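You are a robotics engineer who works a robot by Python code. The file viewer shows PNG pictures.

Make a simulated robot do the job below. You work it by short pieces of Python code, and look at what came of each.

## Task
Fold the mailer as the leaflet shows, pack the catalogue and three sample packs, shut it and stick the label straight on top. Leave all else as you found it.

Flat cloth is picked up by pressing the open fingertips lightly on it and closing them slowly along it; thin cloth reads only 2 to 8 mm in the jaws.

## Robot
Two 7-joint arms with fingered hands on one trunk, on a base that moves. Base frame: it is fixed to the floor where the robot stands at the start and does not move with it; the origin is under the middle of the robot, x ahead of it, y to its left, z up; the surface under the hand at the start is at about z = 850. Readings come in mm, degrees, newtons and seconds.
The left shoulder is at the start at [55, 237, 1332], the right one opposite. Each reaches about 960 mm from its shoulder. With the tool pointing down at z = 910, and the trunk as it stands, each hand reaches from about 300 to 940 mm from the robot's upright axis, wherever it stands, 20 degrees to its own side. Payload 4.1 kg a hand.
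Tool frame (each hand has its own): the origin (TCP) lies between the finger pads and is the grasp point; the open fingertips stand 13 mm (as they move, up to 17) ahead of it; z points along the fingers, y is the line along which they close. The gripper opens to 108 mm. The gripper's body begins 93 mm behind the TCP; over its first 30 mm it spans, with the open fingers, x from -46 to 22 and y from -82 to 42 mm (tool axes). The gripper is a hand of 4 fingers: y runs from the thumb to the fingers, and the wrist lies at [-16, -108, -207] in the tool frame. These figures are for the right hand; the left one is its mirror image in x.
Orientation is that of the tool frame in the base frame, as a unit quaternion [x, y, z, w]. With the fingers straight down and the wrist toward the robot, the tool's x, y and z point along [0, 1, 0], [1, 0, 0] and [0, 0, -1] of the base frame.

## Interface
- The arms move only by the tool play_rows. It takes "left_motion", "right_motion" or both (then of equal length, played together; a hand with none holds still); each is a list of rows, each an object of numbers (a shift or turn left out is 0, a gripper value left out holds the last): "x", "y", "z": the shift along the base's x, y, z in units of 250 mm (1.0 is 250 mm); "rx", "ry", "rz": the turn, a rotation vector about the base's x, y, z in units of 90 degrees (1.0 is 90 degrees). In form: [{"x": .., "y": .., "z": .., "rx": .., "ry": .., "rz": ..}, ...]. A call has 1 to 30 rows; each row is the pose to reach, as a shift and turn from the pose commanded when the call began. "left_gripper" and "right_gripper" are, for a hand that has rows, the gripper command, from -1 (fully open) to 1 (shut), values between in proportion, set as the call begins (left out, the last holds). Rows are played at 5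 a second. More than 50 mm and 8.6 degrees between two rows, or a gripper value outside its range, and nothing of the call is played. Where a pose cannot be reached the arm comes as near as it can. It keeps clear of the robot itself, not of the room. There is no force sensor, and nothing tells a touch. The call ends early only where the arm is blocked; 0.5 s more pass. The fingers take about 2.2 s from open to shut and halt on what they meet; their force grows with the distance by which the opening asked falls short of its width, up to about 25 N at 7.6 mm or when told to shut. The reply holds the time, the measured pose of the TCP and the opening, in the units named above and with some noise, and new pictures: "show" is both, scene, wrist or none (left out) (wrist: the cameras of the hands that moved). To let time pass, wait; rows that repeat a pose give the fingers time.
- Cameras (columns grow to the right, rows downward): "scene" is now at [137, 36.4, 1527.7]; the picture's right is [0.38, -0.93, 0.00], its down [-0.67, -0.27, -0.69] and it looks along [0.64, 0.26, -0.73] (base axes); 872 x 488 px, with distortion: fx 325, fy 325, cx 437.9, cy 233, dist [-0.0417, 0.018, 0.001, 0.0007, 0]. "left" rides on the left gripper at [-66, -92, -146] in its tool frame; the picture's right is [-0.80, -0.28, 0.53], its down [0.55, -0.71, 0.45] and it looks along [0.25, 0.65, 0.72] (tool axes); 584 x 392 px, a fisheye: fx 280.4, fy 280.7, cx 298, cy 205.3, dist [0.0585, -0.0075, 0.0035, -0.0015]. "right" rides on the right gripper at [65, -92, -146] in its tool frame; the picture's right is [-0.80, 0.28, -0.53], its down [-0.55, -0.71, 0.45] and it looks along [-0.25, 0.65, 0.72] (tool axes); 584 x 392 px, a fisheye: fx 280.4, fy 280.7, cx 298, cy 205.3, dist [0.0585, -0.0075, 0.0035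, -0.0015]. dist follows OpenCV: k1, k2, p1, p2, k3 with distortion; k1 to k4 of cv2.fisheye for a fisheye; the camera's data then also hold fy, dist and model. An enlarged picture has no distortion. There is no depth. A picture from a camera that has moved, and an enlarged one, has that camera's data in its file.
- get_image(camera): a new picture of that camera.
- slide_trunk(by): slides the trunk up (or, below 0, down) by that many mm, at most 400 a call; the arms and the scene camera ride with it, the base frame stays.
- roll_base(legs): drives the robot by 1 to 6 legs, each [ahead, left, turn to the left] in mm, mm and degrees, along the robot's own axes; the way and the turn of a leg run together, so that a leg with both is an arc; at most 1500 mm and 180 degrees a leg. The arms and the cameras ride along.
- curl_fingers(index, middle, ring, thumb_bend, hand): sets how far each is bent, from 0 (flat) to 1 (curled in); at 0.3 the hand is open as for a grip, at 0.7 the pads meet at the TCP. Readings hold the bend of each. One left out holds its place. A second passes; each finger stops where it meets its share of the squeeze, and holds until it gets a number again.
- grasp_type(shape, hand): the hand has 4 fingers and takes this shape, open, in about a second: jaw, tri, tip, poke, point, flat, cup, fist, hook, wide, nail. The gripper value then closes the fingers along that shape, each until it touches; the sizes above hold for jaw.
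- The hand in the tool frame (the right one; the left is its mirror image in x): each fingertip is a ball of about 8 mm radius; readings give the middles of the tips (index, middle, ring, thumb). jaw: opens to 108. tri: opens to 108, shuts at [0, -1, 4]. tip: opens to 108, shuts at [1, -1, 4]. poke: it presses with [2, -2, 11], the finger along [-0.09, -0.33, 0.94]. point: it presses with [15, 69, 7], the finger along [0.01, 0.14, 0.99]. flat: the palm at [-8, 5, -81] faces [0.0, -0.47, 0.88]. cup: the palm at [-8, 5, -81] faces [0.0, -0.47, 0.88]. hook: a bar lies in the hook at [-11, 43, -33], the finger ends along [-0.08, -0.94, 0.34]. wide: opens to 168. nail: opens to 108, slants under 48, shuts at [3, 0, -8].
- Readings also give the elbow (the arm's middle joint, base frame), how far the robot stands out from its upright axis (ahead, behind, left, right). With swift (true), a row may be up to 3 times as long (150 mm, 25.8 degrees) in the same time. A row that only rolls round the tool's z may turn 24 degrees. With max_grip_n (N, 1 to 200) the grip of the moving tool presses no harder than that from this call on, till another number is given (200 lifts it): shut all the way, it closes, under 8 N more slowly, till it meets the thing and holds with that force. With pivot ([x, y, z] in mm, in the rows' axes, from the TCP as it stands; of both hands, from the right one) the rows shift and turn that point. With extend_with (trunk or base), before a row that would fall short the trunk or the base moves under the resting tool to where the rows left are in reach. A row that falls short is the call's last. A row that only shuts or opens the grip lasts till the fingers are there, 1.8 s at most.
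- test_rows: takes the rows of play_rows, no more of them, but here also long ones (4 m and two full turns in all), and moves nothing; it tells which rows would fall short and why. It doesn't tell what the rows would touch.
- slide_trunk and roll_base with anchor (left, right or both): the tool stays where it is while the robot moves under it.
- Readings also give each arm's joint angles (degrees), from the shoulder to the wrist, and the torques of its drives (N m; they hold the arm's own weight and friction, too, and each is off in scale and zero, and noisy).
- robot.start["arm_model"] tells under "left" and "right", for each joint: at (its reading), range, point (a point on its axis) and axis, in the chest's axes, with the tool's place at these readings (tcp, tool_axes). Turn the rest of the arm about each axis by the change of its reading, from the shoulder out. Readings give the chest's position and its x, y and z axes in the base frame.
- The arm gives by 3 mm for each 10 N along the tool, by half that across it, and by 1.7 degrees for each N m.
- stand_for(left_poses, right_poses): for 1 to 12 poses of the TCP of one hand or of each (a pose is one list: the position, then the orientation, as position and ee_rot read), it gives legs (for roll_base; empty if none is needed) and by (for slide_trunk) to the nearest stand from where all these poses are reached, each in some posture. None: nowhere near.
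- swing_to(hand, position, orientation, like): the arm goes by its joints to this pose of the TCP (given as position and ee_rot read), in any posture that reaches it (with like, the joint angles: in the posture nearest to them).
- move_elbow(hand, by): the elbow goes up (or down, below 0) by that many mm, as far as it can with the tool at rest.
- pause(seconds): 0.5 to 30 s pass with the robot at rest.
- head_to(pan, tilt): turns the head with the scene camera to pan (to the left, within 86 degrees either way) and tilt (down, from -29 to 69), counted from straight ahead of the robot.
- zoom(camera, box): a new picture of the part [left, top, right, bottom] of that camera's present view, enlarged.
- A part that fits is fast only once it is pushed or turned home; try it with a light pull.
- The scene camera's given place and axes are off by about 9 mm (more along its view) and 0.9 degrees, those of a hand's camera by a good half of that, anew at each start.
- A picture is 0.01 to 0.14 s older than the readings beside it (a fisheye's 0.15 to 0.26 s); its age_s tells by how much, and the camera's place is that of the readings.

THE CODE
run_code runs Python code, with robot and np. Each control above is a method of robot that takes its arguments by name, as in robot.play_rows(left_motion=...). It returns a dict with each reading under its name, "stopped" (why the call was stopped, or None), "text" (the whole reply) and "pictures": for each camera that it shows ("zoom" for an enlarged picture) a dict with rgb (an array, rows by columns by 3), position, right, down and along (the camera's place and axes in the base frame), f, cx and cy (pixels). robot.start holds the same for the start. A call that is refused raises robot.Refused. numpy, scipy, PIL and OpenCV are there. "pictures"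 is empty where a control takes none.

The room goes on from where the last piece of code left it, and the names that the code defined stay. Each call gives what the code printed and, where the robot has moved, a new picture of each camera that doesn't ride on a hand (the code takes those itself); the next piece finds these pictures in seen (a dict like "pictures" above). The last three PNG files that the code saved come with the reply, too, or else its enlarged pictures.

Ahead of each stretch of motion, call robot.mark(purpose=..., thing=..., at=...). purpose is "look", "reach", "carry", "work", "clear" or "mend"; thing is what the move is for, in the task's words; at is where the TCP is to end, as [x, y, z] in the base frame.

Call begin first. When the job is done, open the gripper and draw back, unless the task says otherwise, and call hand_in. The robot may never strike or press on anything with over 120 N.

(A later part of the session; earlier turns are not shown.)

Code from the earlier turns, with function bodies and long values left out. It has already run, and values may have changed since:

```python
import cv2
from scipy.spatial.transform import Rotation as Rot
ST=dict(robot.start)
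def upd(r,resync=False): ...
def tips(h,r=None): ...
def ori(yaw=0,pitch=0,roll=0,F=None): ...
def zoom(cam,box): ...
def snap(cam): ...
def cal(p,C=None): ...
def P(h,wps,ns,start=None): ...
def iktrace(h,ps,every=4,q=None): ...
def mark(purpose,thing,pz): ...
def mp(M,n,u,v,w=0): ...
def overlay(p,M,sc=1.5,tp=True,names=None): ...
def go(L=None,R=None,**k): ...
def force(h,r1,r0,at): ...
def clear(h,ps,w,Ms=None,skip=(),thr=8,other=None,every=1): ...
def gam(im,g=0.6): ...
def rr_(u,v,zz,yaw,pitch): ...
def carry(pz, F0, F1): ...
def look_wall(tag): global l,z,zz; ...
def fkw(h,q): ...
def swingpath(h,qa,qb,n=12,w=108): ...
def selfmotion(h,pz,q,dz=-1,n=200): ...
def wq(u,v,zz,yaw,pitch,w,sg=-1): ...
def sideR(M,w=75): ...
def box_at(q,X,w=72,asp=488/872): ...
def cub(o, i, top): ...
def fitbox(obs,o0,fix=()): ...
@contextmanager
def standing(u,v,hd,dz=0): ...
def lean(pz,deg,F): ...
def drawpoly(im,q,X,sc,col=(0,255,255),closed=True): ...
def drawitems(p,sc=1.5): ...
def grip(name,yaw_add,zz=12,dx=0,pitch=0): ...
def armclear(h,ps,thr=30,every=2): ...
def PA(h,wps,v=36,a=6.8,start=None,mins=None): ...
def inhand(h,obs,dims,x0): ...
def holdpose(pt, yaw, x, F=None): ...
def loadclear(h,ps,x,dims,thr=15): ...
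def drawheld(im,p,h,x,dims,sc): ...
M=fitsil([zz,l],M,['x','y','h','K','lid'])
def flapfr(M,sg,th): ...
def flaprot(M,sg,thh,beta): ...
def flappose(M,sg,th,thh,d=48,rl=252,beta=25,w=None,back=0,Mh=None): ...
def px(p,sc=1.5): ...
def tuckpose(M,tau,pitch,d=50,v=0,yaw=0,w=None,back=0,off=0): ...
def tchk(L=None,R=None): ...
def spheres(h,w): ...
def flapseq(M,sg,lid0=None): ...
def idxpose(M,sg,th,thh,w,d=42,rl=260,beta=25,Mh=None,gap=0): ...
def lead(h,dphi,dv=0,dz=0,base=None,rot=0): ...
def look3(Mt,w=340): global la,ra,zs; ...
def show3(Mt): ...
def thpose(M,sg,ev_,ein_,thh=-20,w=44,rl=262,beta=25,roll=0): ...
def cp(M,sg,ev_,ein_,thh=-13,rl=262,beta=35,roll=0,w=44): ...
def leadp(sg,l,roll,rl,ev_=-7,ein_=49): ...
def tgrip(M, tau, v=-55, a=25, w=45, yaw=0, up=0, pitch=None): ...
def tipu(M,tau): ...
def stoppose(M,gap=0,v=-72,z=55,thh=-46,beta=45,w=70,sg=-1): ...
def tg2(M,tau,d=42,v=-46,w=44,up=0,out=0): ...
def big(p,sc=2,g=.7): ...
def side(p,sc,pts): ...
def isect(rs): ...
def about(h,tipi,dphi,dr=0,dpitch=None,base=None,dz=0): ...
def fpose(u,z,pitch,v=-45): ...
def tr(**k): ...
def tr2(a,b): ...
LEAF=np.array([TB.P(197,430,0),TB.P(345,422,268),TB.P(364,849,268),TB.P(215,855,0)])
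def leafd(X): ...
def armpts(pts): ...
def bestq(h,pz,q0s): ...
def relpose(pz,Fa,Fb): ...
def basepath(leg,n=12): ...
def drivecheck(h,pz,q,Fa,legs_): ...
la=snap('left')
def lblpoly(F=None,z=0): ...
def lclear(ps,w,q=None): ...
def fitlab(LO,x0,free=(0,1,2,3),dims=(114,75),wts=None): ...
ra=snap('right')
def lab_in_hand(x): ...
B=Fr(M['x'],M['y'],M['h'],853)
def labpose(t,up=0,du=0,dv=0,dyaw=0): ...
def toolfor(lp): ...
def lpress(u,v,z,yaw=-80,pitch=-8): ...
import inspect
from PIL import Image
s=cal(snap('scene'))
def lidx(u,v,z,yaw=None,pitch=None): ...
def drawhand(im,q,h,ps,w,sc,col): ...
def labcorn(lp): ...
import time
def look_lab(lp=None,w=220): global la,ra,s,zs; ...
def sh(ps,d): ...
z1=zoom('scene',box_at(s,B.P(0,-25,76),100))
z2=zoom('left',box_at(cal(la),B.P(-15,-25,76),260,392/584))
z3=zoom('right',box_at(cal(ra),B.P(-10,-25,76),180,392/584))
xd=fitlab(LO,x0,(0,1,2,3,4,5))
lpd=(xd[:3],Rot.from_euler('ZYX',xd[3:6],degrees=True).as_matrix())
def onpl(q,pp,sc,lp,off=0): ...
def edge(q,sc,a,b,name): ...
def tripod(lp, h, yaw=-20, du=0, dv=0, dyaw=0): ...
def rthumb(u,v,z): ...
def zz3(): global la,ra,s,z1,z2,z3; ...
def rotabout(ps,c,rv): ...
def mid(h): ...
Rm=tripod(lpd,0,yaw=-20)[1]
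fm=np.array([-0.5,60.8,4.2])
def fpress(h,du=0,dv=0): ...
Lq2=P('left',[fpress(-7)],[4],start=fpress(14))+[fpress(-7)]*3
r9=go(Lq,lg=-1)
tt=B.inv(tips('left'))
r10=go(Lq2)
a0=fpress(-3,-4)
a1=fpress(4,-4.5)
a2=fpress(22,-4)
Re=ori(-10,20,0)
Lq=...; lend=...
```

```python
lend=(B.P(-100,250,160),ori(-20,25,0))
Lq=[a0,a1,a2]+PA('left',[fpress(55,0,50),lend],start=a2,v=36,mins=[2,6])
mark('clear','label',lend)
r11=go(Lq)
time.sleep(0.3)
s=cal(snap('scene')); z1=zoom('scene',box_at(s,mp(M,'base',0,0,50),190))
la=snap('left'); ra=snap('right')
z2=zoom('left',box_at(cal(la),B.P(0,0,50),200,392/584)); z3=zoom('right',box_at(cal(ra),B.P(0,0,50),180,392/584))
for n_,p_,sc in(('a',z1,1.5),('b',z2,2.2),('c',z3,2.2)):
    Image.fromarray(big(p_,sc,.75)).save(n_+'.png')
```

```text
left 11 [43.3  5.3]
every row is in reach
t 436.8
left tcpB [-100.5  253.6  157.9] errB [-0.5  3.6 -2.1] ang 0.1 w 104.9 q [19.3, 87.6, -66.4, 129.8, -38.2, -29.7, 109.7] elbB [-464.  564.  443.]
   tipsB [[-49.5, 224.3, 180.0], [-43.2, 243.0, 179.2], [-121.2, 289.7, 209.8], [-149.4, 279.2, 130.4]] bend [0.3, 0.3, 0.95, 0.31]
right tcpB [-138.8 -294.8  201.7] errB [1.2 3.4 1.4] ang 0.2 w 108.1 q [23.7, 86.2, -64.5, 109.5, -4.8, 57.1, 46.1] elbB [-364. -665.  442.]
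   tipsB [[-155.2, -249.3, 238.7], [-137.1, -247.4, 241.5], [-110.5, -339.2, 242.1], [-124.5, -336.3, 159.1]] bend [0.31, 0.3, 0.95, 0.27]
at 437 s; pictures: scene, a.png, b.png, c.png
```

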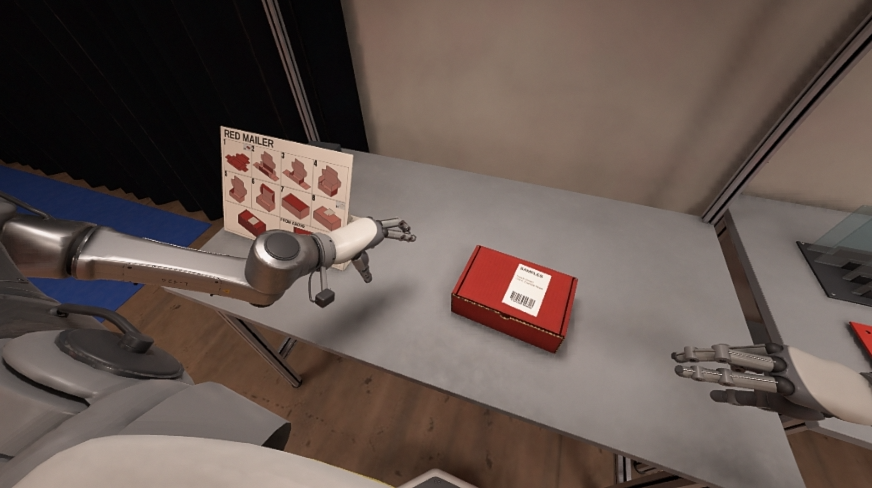

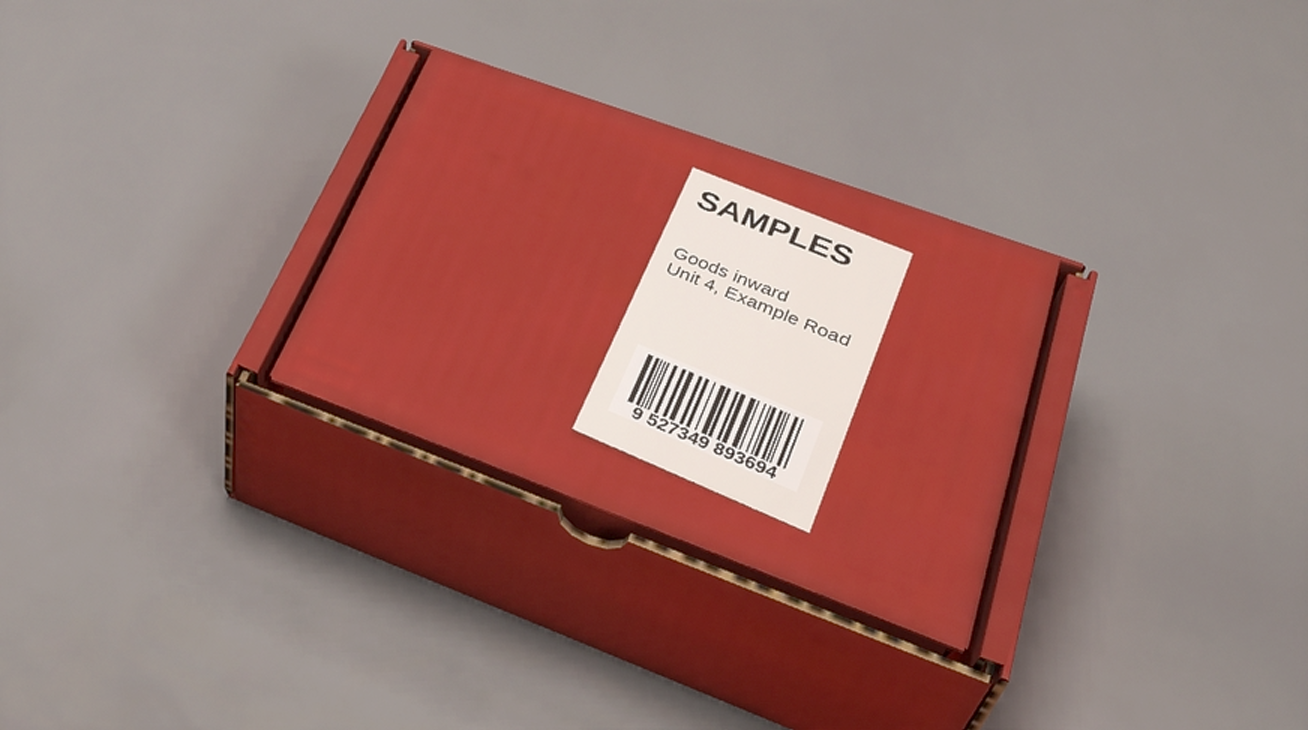

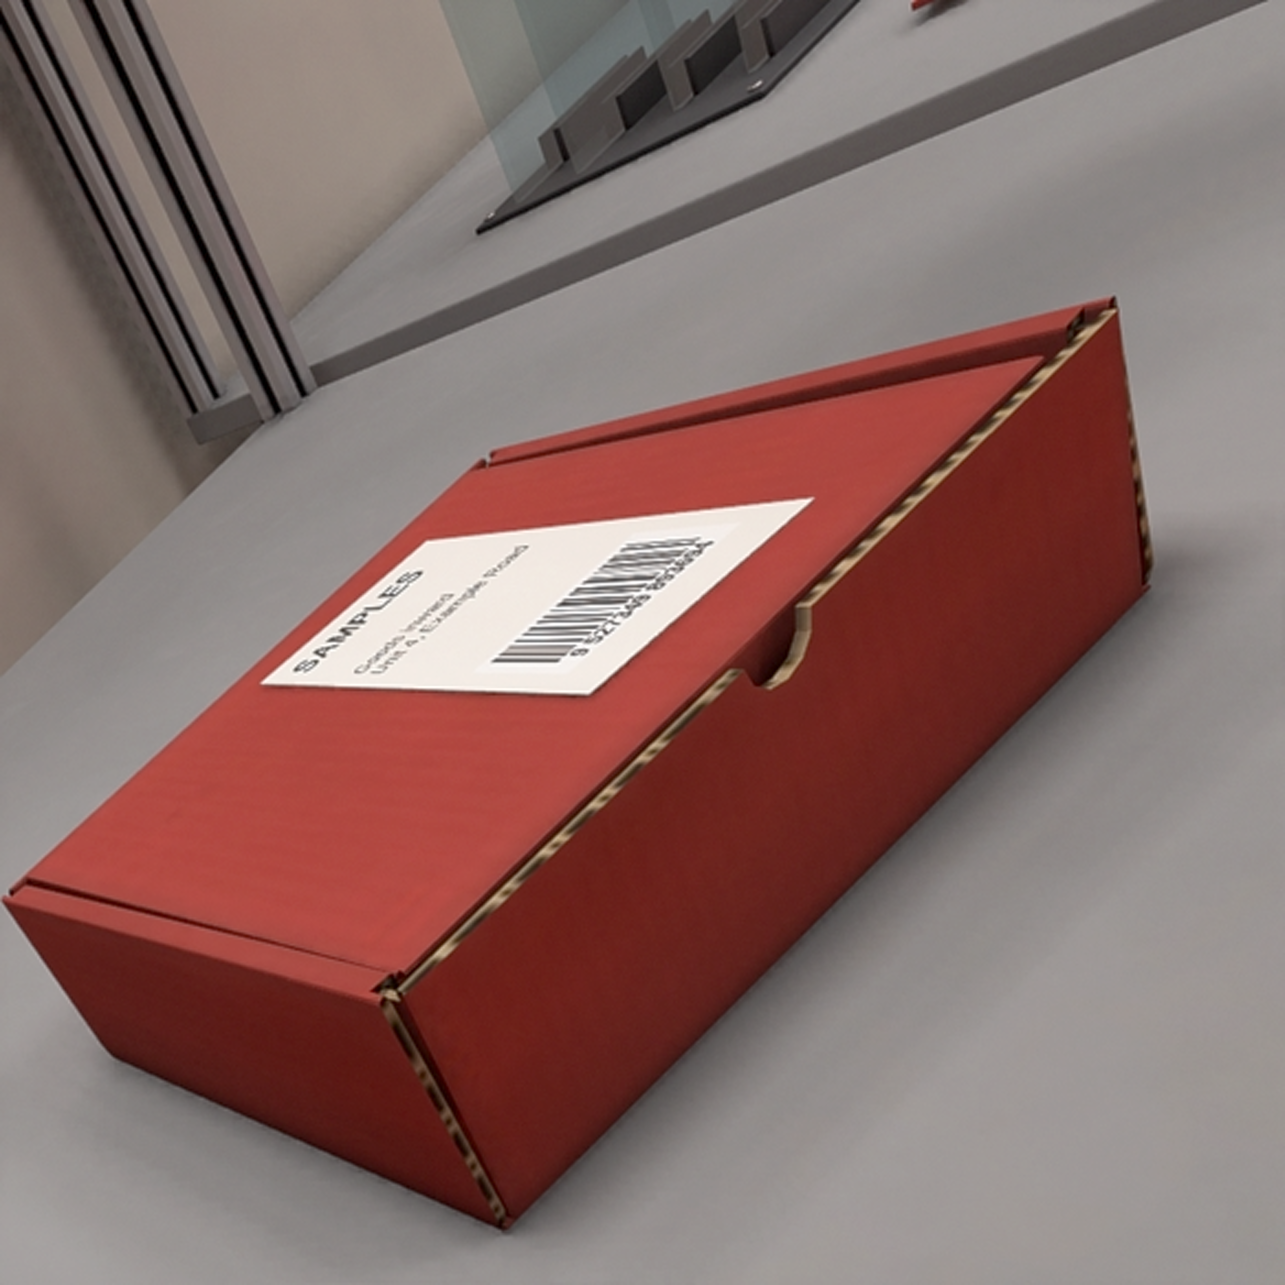

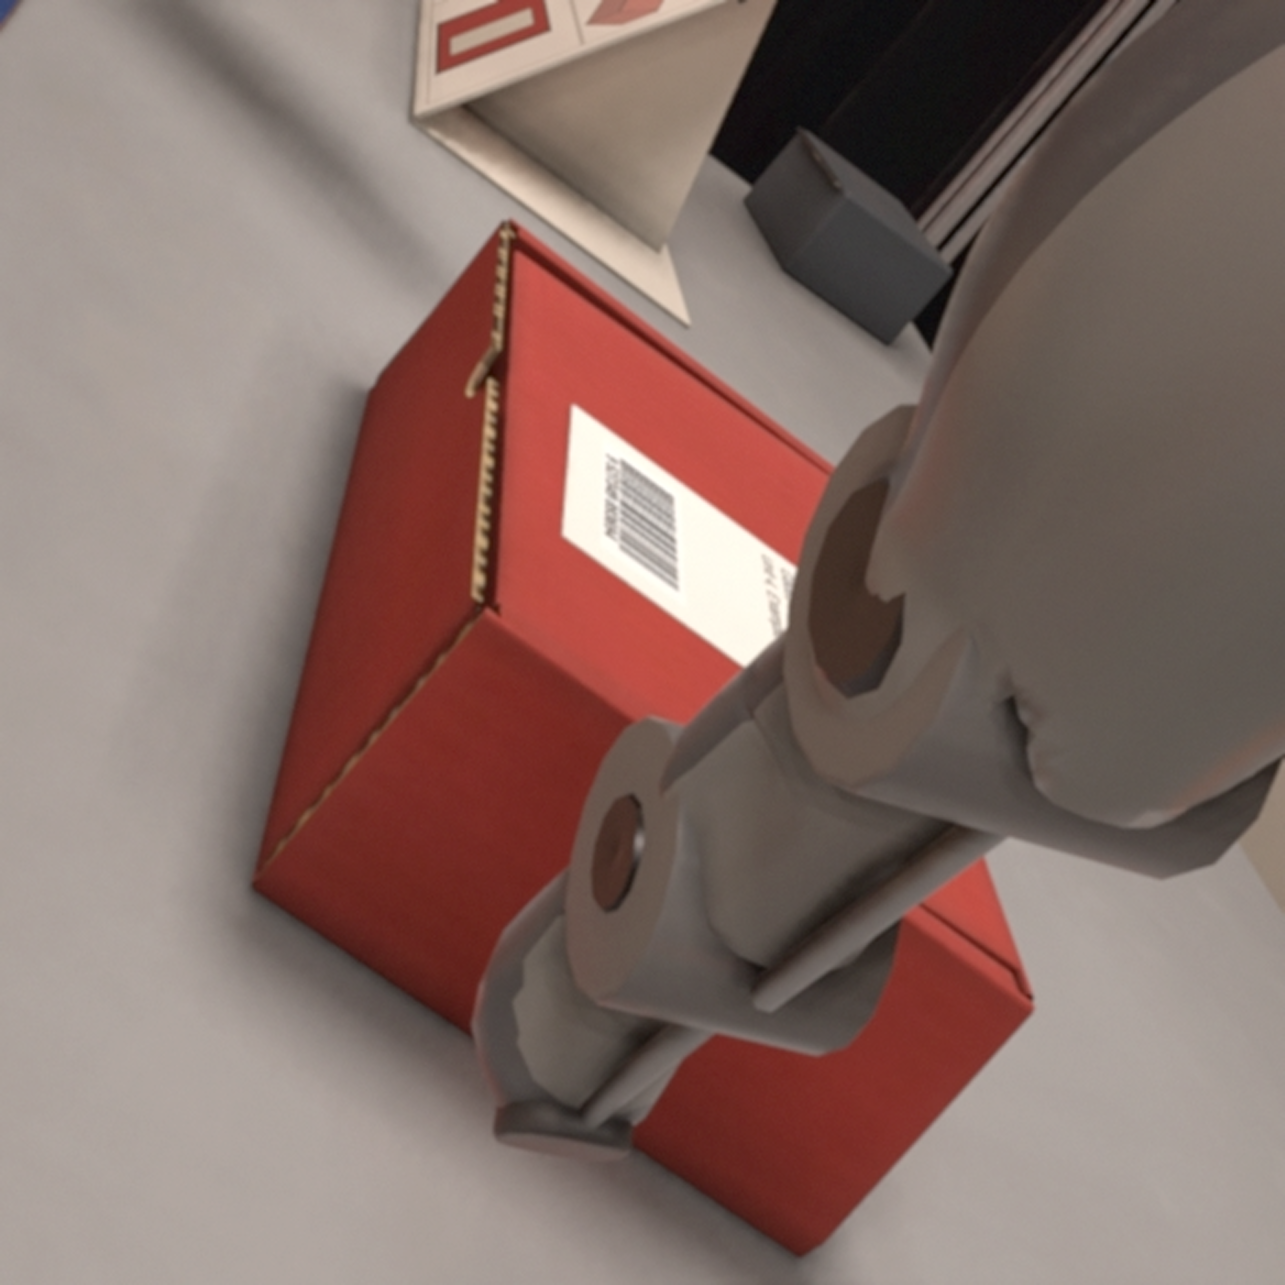

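```python
c1,c2,c3=cal(z1),cal(z2),cal(z3)
LO=[(c1,1.5,(-1,1),(572,430)),(c1,1.5,(1,1),(693,167)),(c1,1.5,(1,-1),(913,254)),(c1,1.5,(-1,-1),(810,532)),
(c2,2.2,(-1,1),(590,694)),(c2,2.2,(1,1),(261,684)),(c2,2.2,(1,-1),(427,541)),(c2,2.2,(-1,-1),(813,498)),
(c3,2.2,(-1,1),(572,404)),(c3,2.2,(-1,-1),(562,536))]
xe=fitlab(LO,xd,(0,1,2,3,4,5)); print(B.inv(xe[:3]).round(1),xe[3:6].round(2))
lpd0=lpd; lpd=(xe[:3],Rot.from_euler('ZYX',xe[3:6],degrees=True).as_matrix()); print(B.inv(labcorn(lpd)).round(1))
edge(c1,1.5,(967,650),(1060,260),'lid right'); edge(c1,1.5,(270,379),(432,49),'lid left')
edge(c1,1.5,(432,49),(1060,260),'lid rear'); edge(c1,1.5,(270,379),(967,650),'lid front')
edge(c1,1.5,(810,532),(913,254),'label right'); edge(c1,1.5,(572,430),(693,167),'label left')
edge(c1,1.5,(693,167),(913,254),'label rear'); edge(c1,1.5,(572,430),(810,532),'label front')
z4=zoom('left',box_at(cal(la),lpd[0],98,1)); z5=zoom('scene',box_at(s,lpd[0],146))
Image.fromarray(big(z4,2.2,.7)).save('a.png'); Image.fromarray(big(z5,1.5,.7)).save('b.png')
Image.fromarray(overlay(z1,M,1.5,tp=False,names=['F','K','lid','oR','oL','sR','sL'])).save('c.png')
```

```text
[ 1.   0.3  1.   0.9  0.2  0.4 -0.1  0.8 -0.4 -0.2 -0.9 -0.1 -1.4  0.5
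  0.   0.1 -0.4  0.2 -0.5 -1.3]
[  4.8 -25.7  75.1] [ 1.94 -1.54  0.59]
[[-50.1  14.7  73.9]
 [ 63.7   8.8  77. ]
 [ 59.8 -66.1  76.2]
 [-54.  -60.2  73.1]]
lid right [ -70.7 -110.4   72.2] [  78.  -110.    76.3] ang 0.15
lid left [-73.2 108.4  74.1] [ 76.1 109.4  78.2] ang 0.38
lid rear [ 76.1 109.4  78.2] [  78.  -110.    76.3] ang 0.51
lid front [-73.2 108.4  74.1] [ -70.7 -110.4   72.2] ang 0.66
label right [-53.1 -60.1  73.2] [ 60.2 -65.8  76.2] ang -2.89
label left [-50.2  15.6  73.9] [64.3 10.  77. ] ang -2.81
label rear [64.3 10.  77. ] [ 60.2 -65.8  76.2] ang -3.16
label front [-50.2  15.6  73.9] [-53.1 -60.1  73.2] ang -2.21
at 437 s; pictures: a.png, b.png, c.png
```

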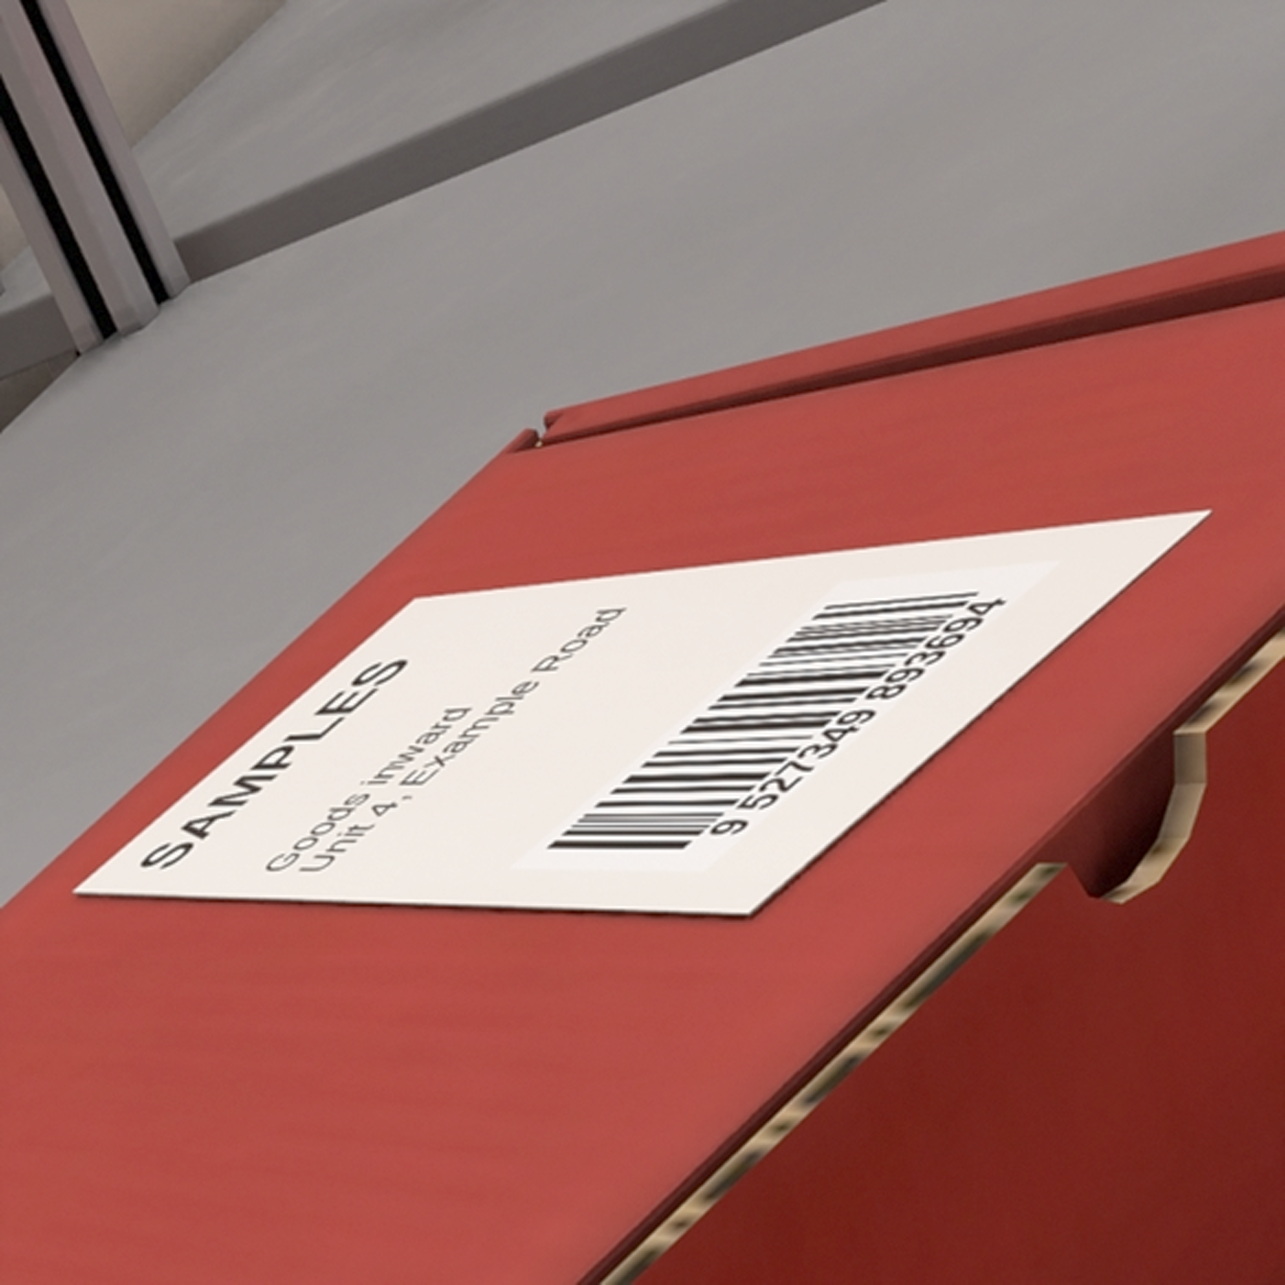

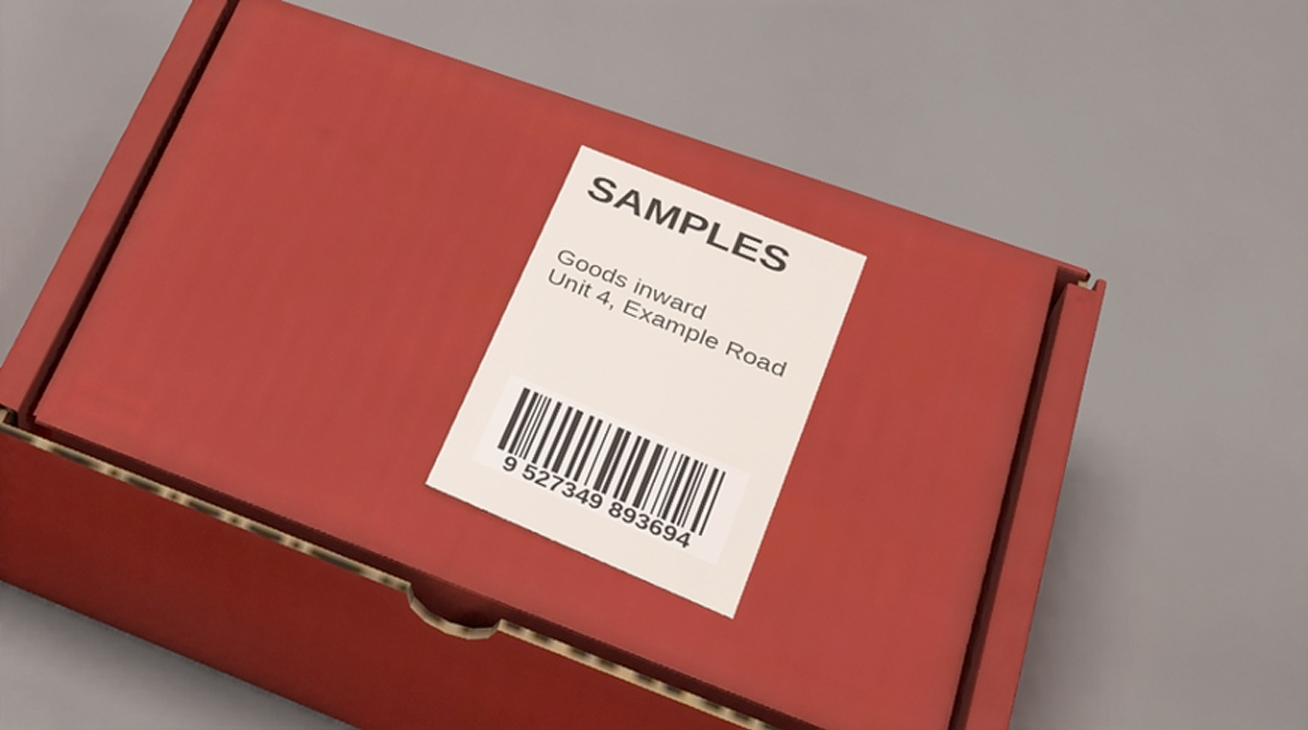

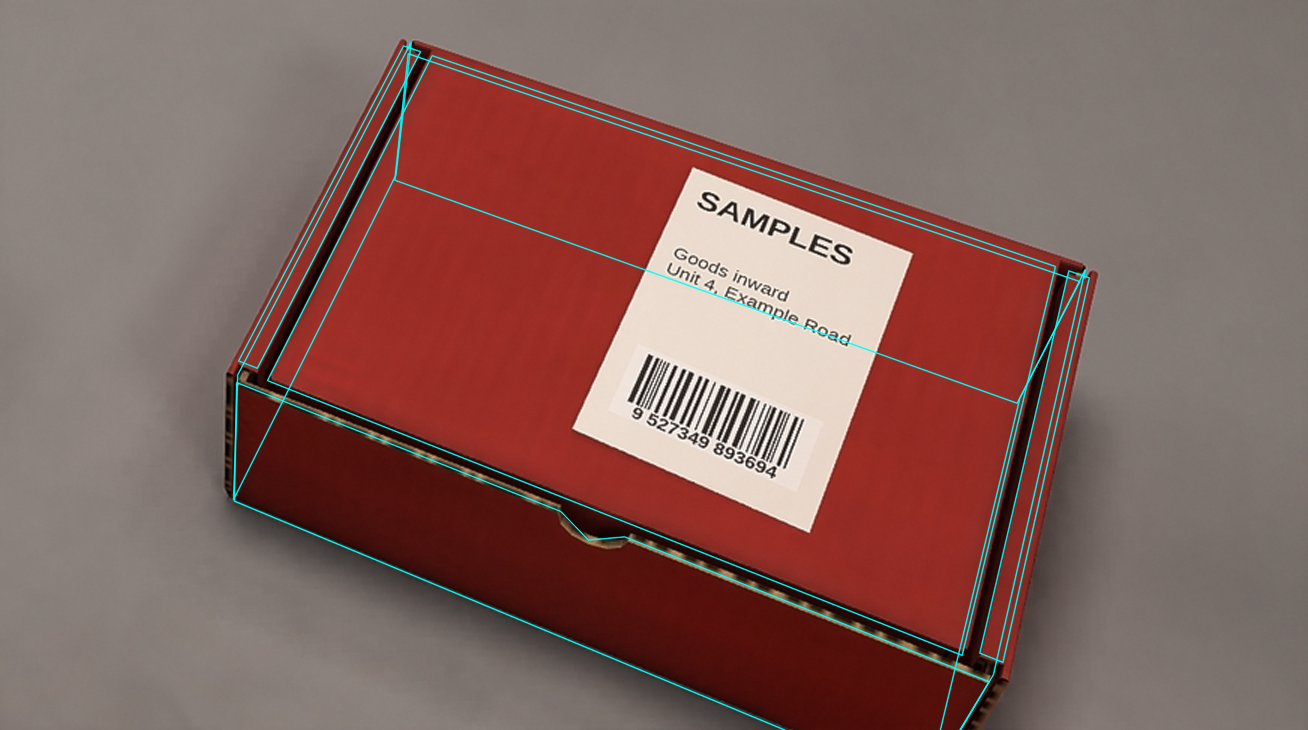

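```python
bx=box_at(s,mp(M,'base',0,0,50),210)
za=zoom('scene',bx)
upd(robot.pause(seconds=4))
zc=zoom('scene',bx)
a_=cv2.GaussianBlur(za['rgb'].astype(float),(0,0),1.2); b_=cv2.GaussianBlur(zc['rgb'].astype(float),(0,0),1.2)
print('max diff',np.abs(a_-b_).max().round(1),'px over 20:',(np.abs(a_-b_).max(2)>20).sum())
sf=snap('scene'); im=big(sf,1.6,.8); drawpoly(im,cal(sf),LEAF,1.6)
Image.fromarray(big(zc,1.5,.8)).save('a.png'); Image.fromarray(im).save('b.png')
print(ST['left_gripper_width'],ST['right_gripper_width'])
```

```text
max diff 20.8 px over 20: 4
104.9 108.1
at 441 s; pictures: scene, a.png, b.png
```

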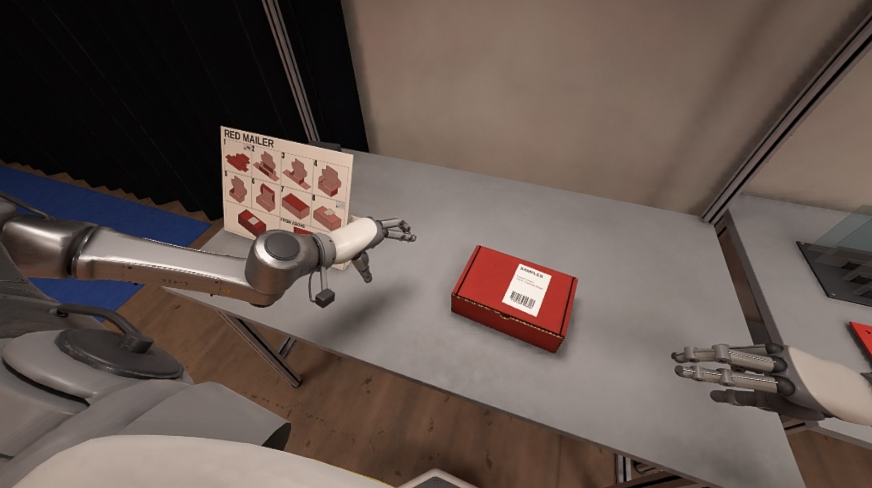

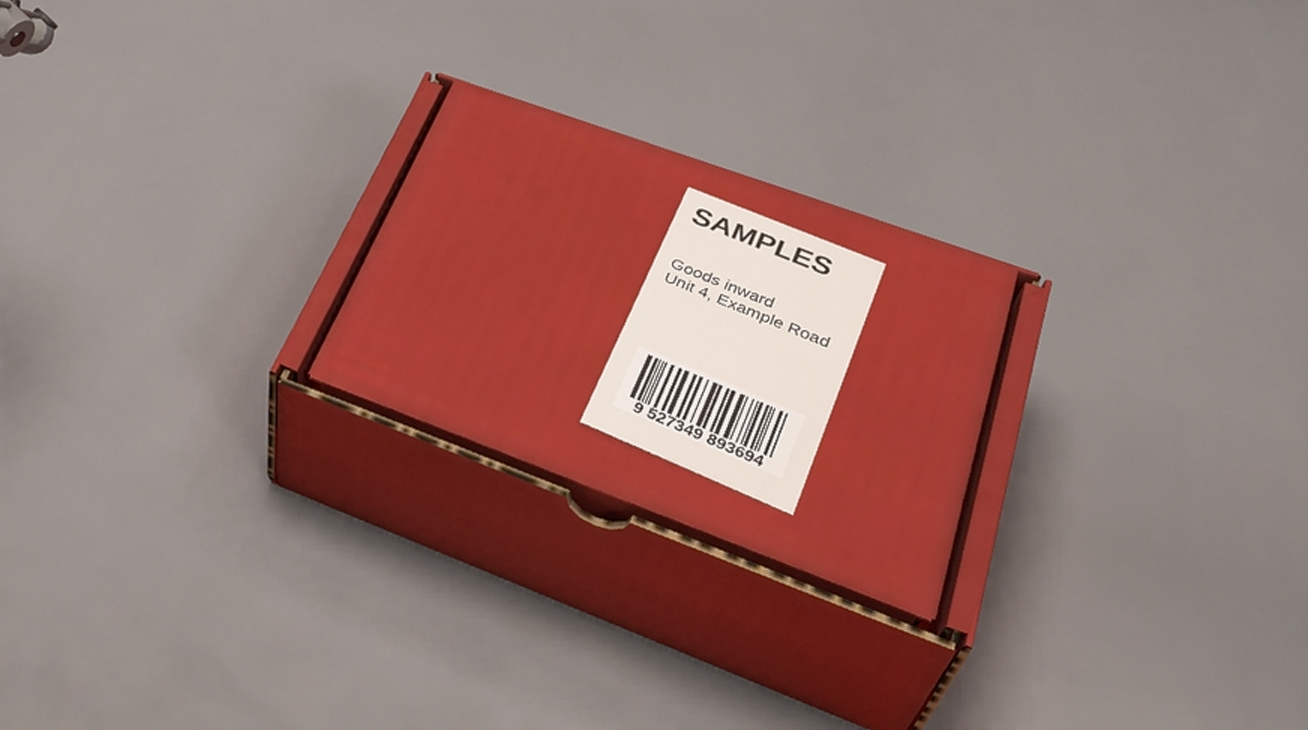

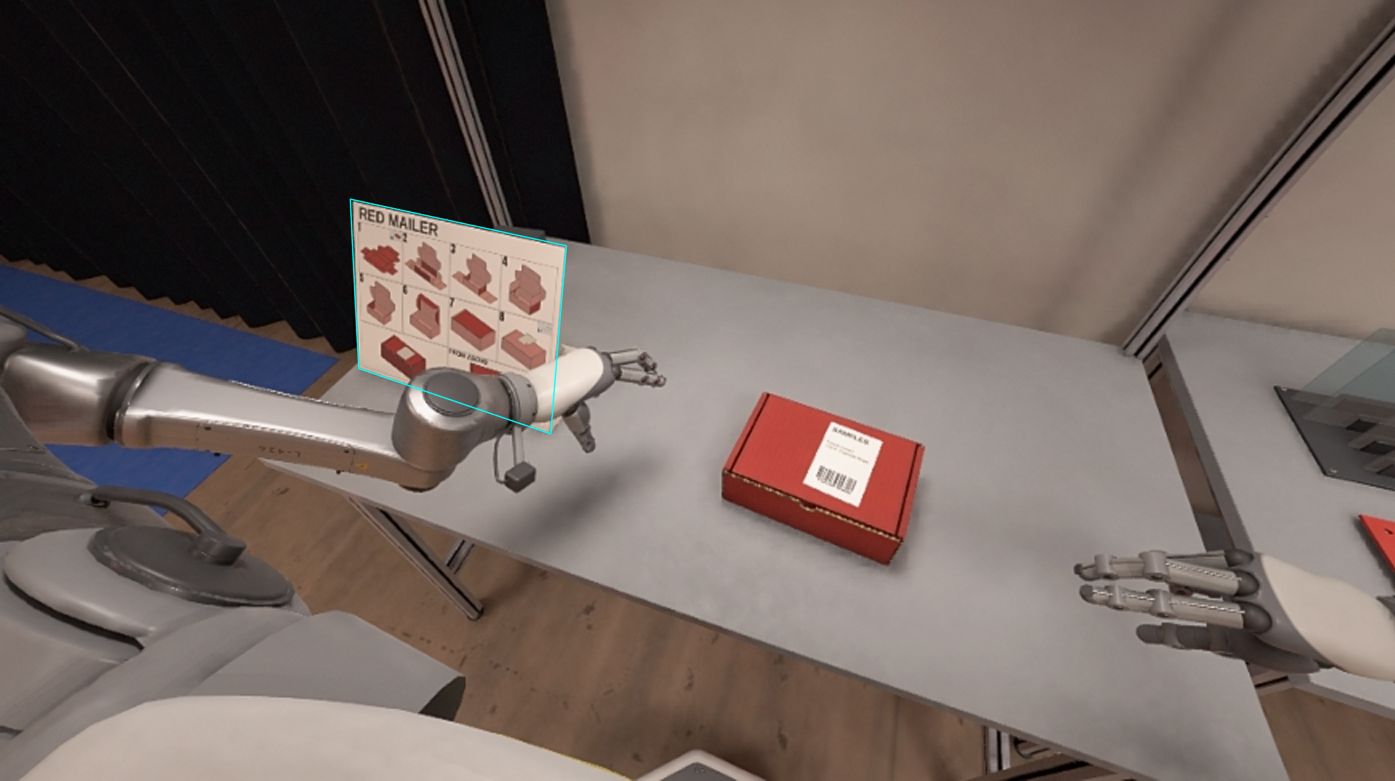

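Request:
hand_in()

```text
Handed in.
```

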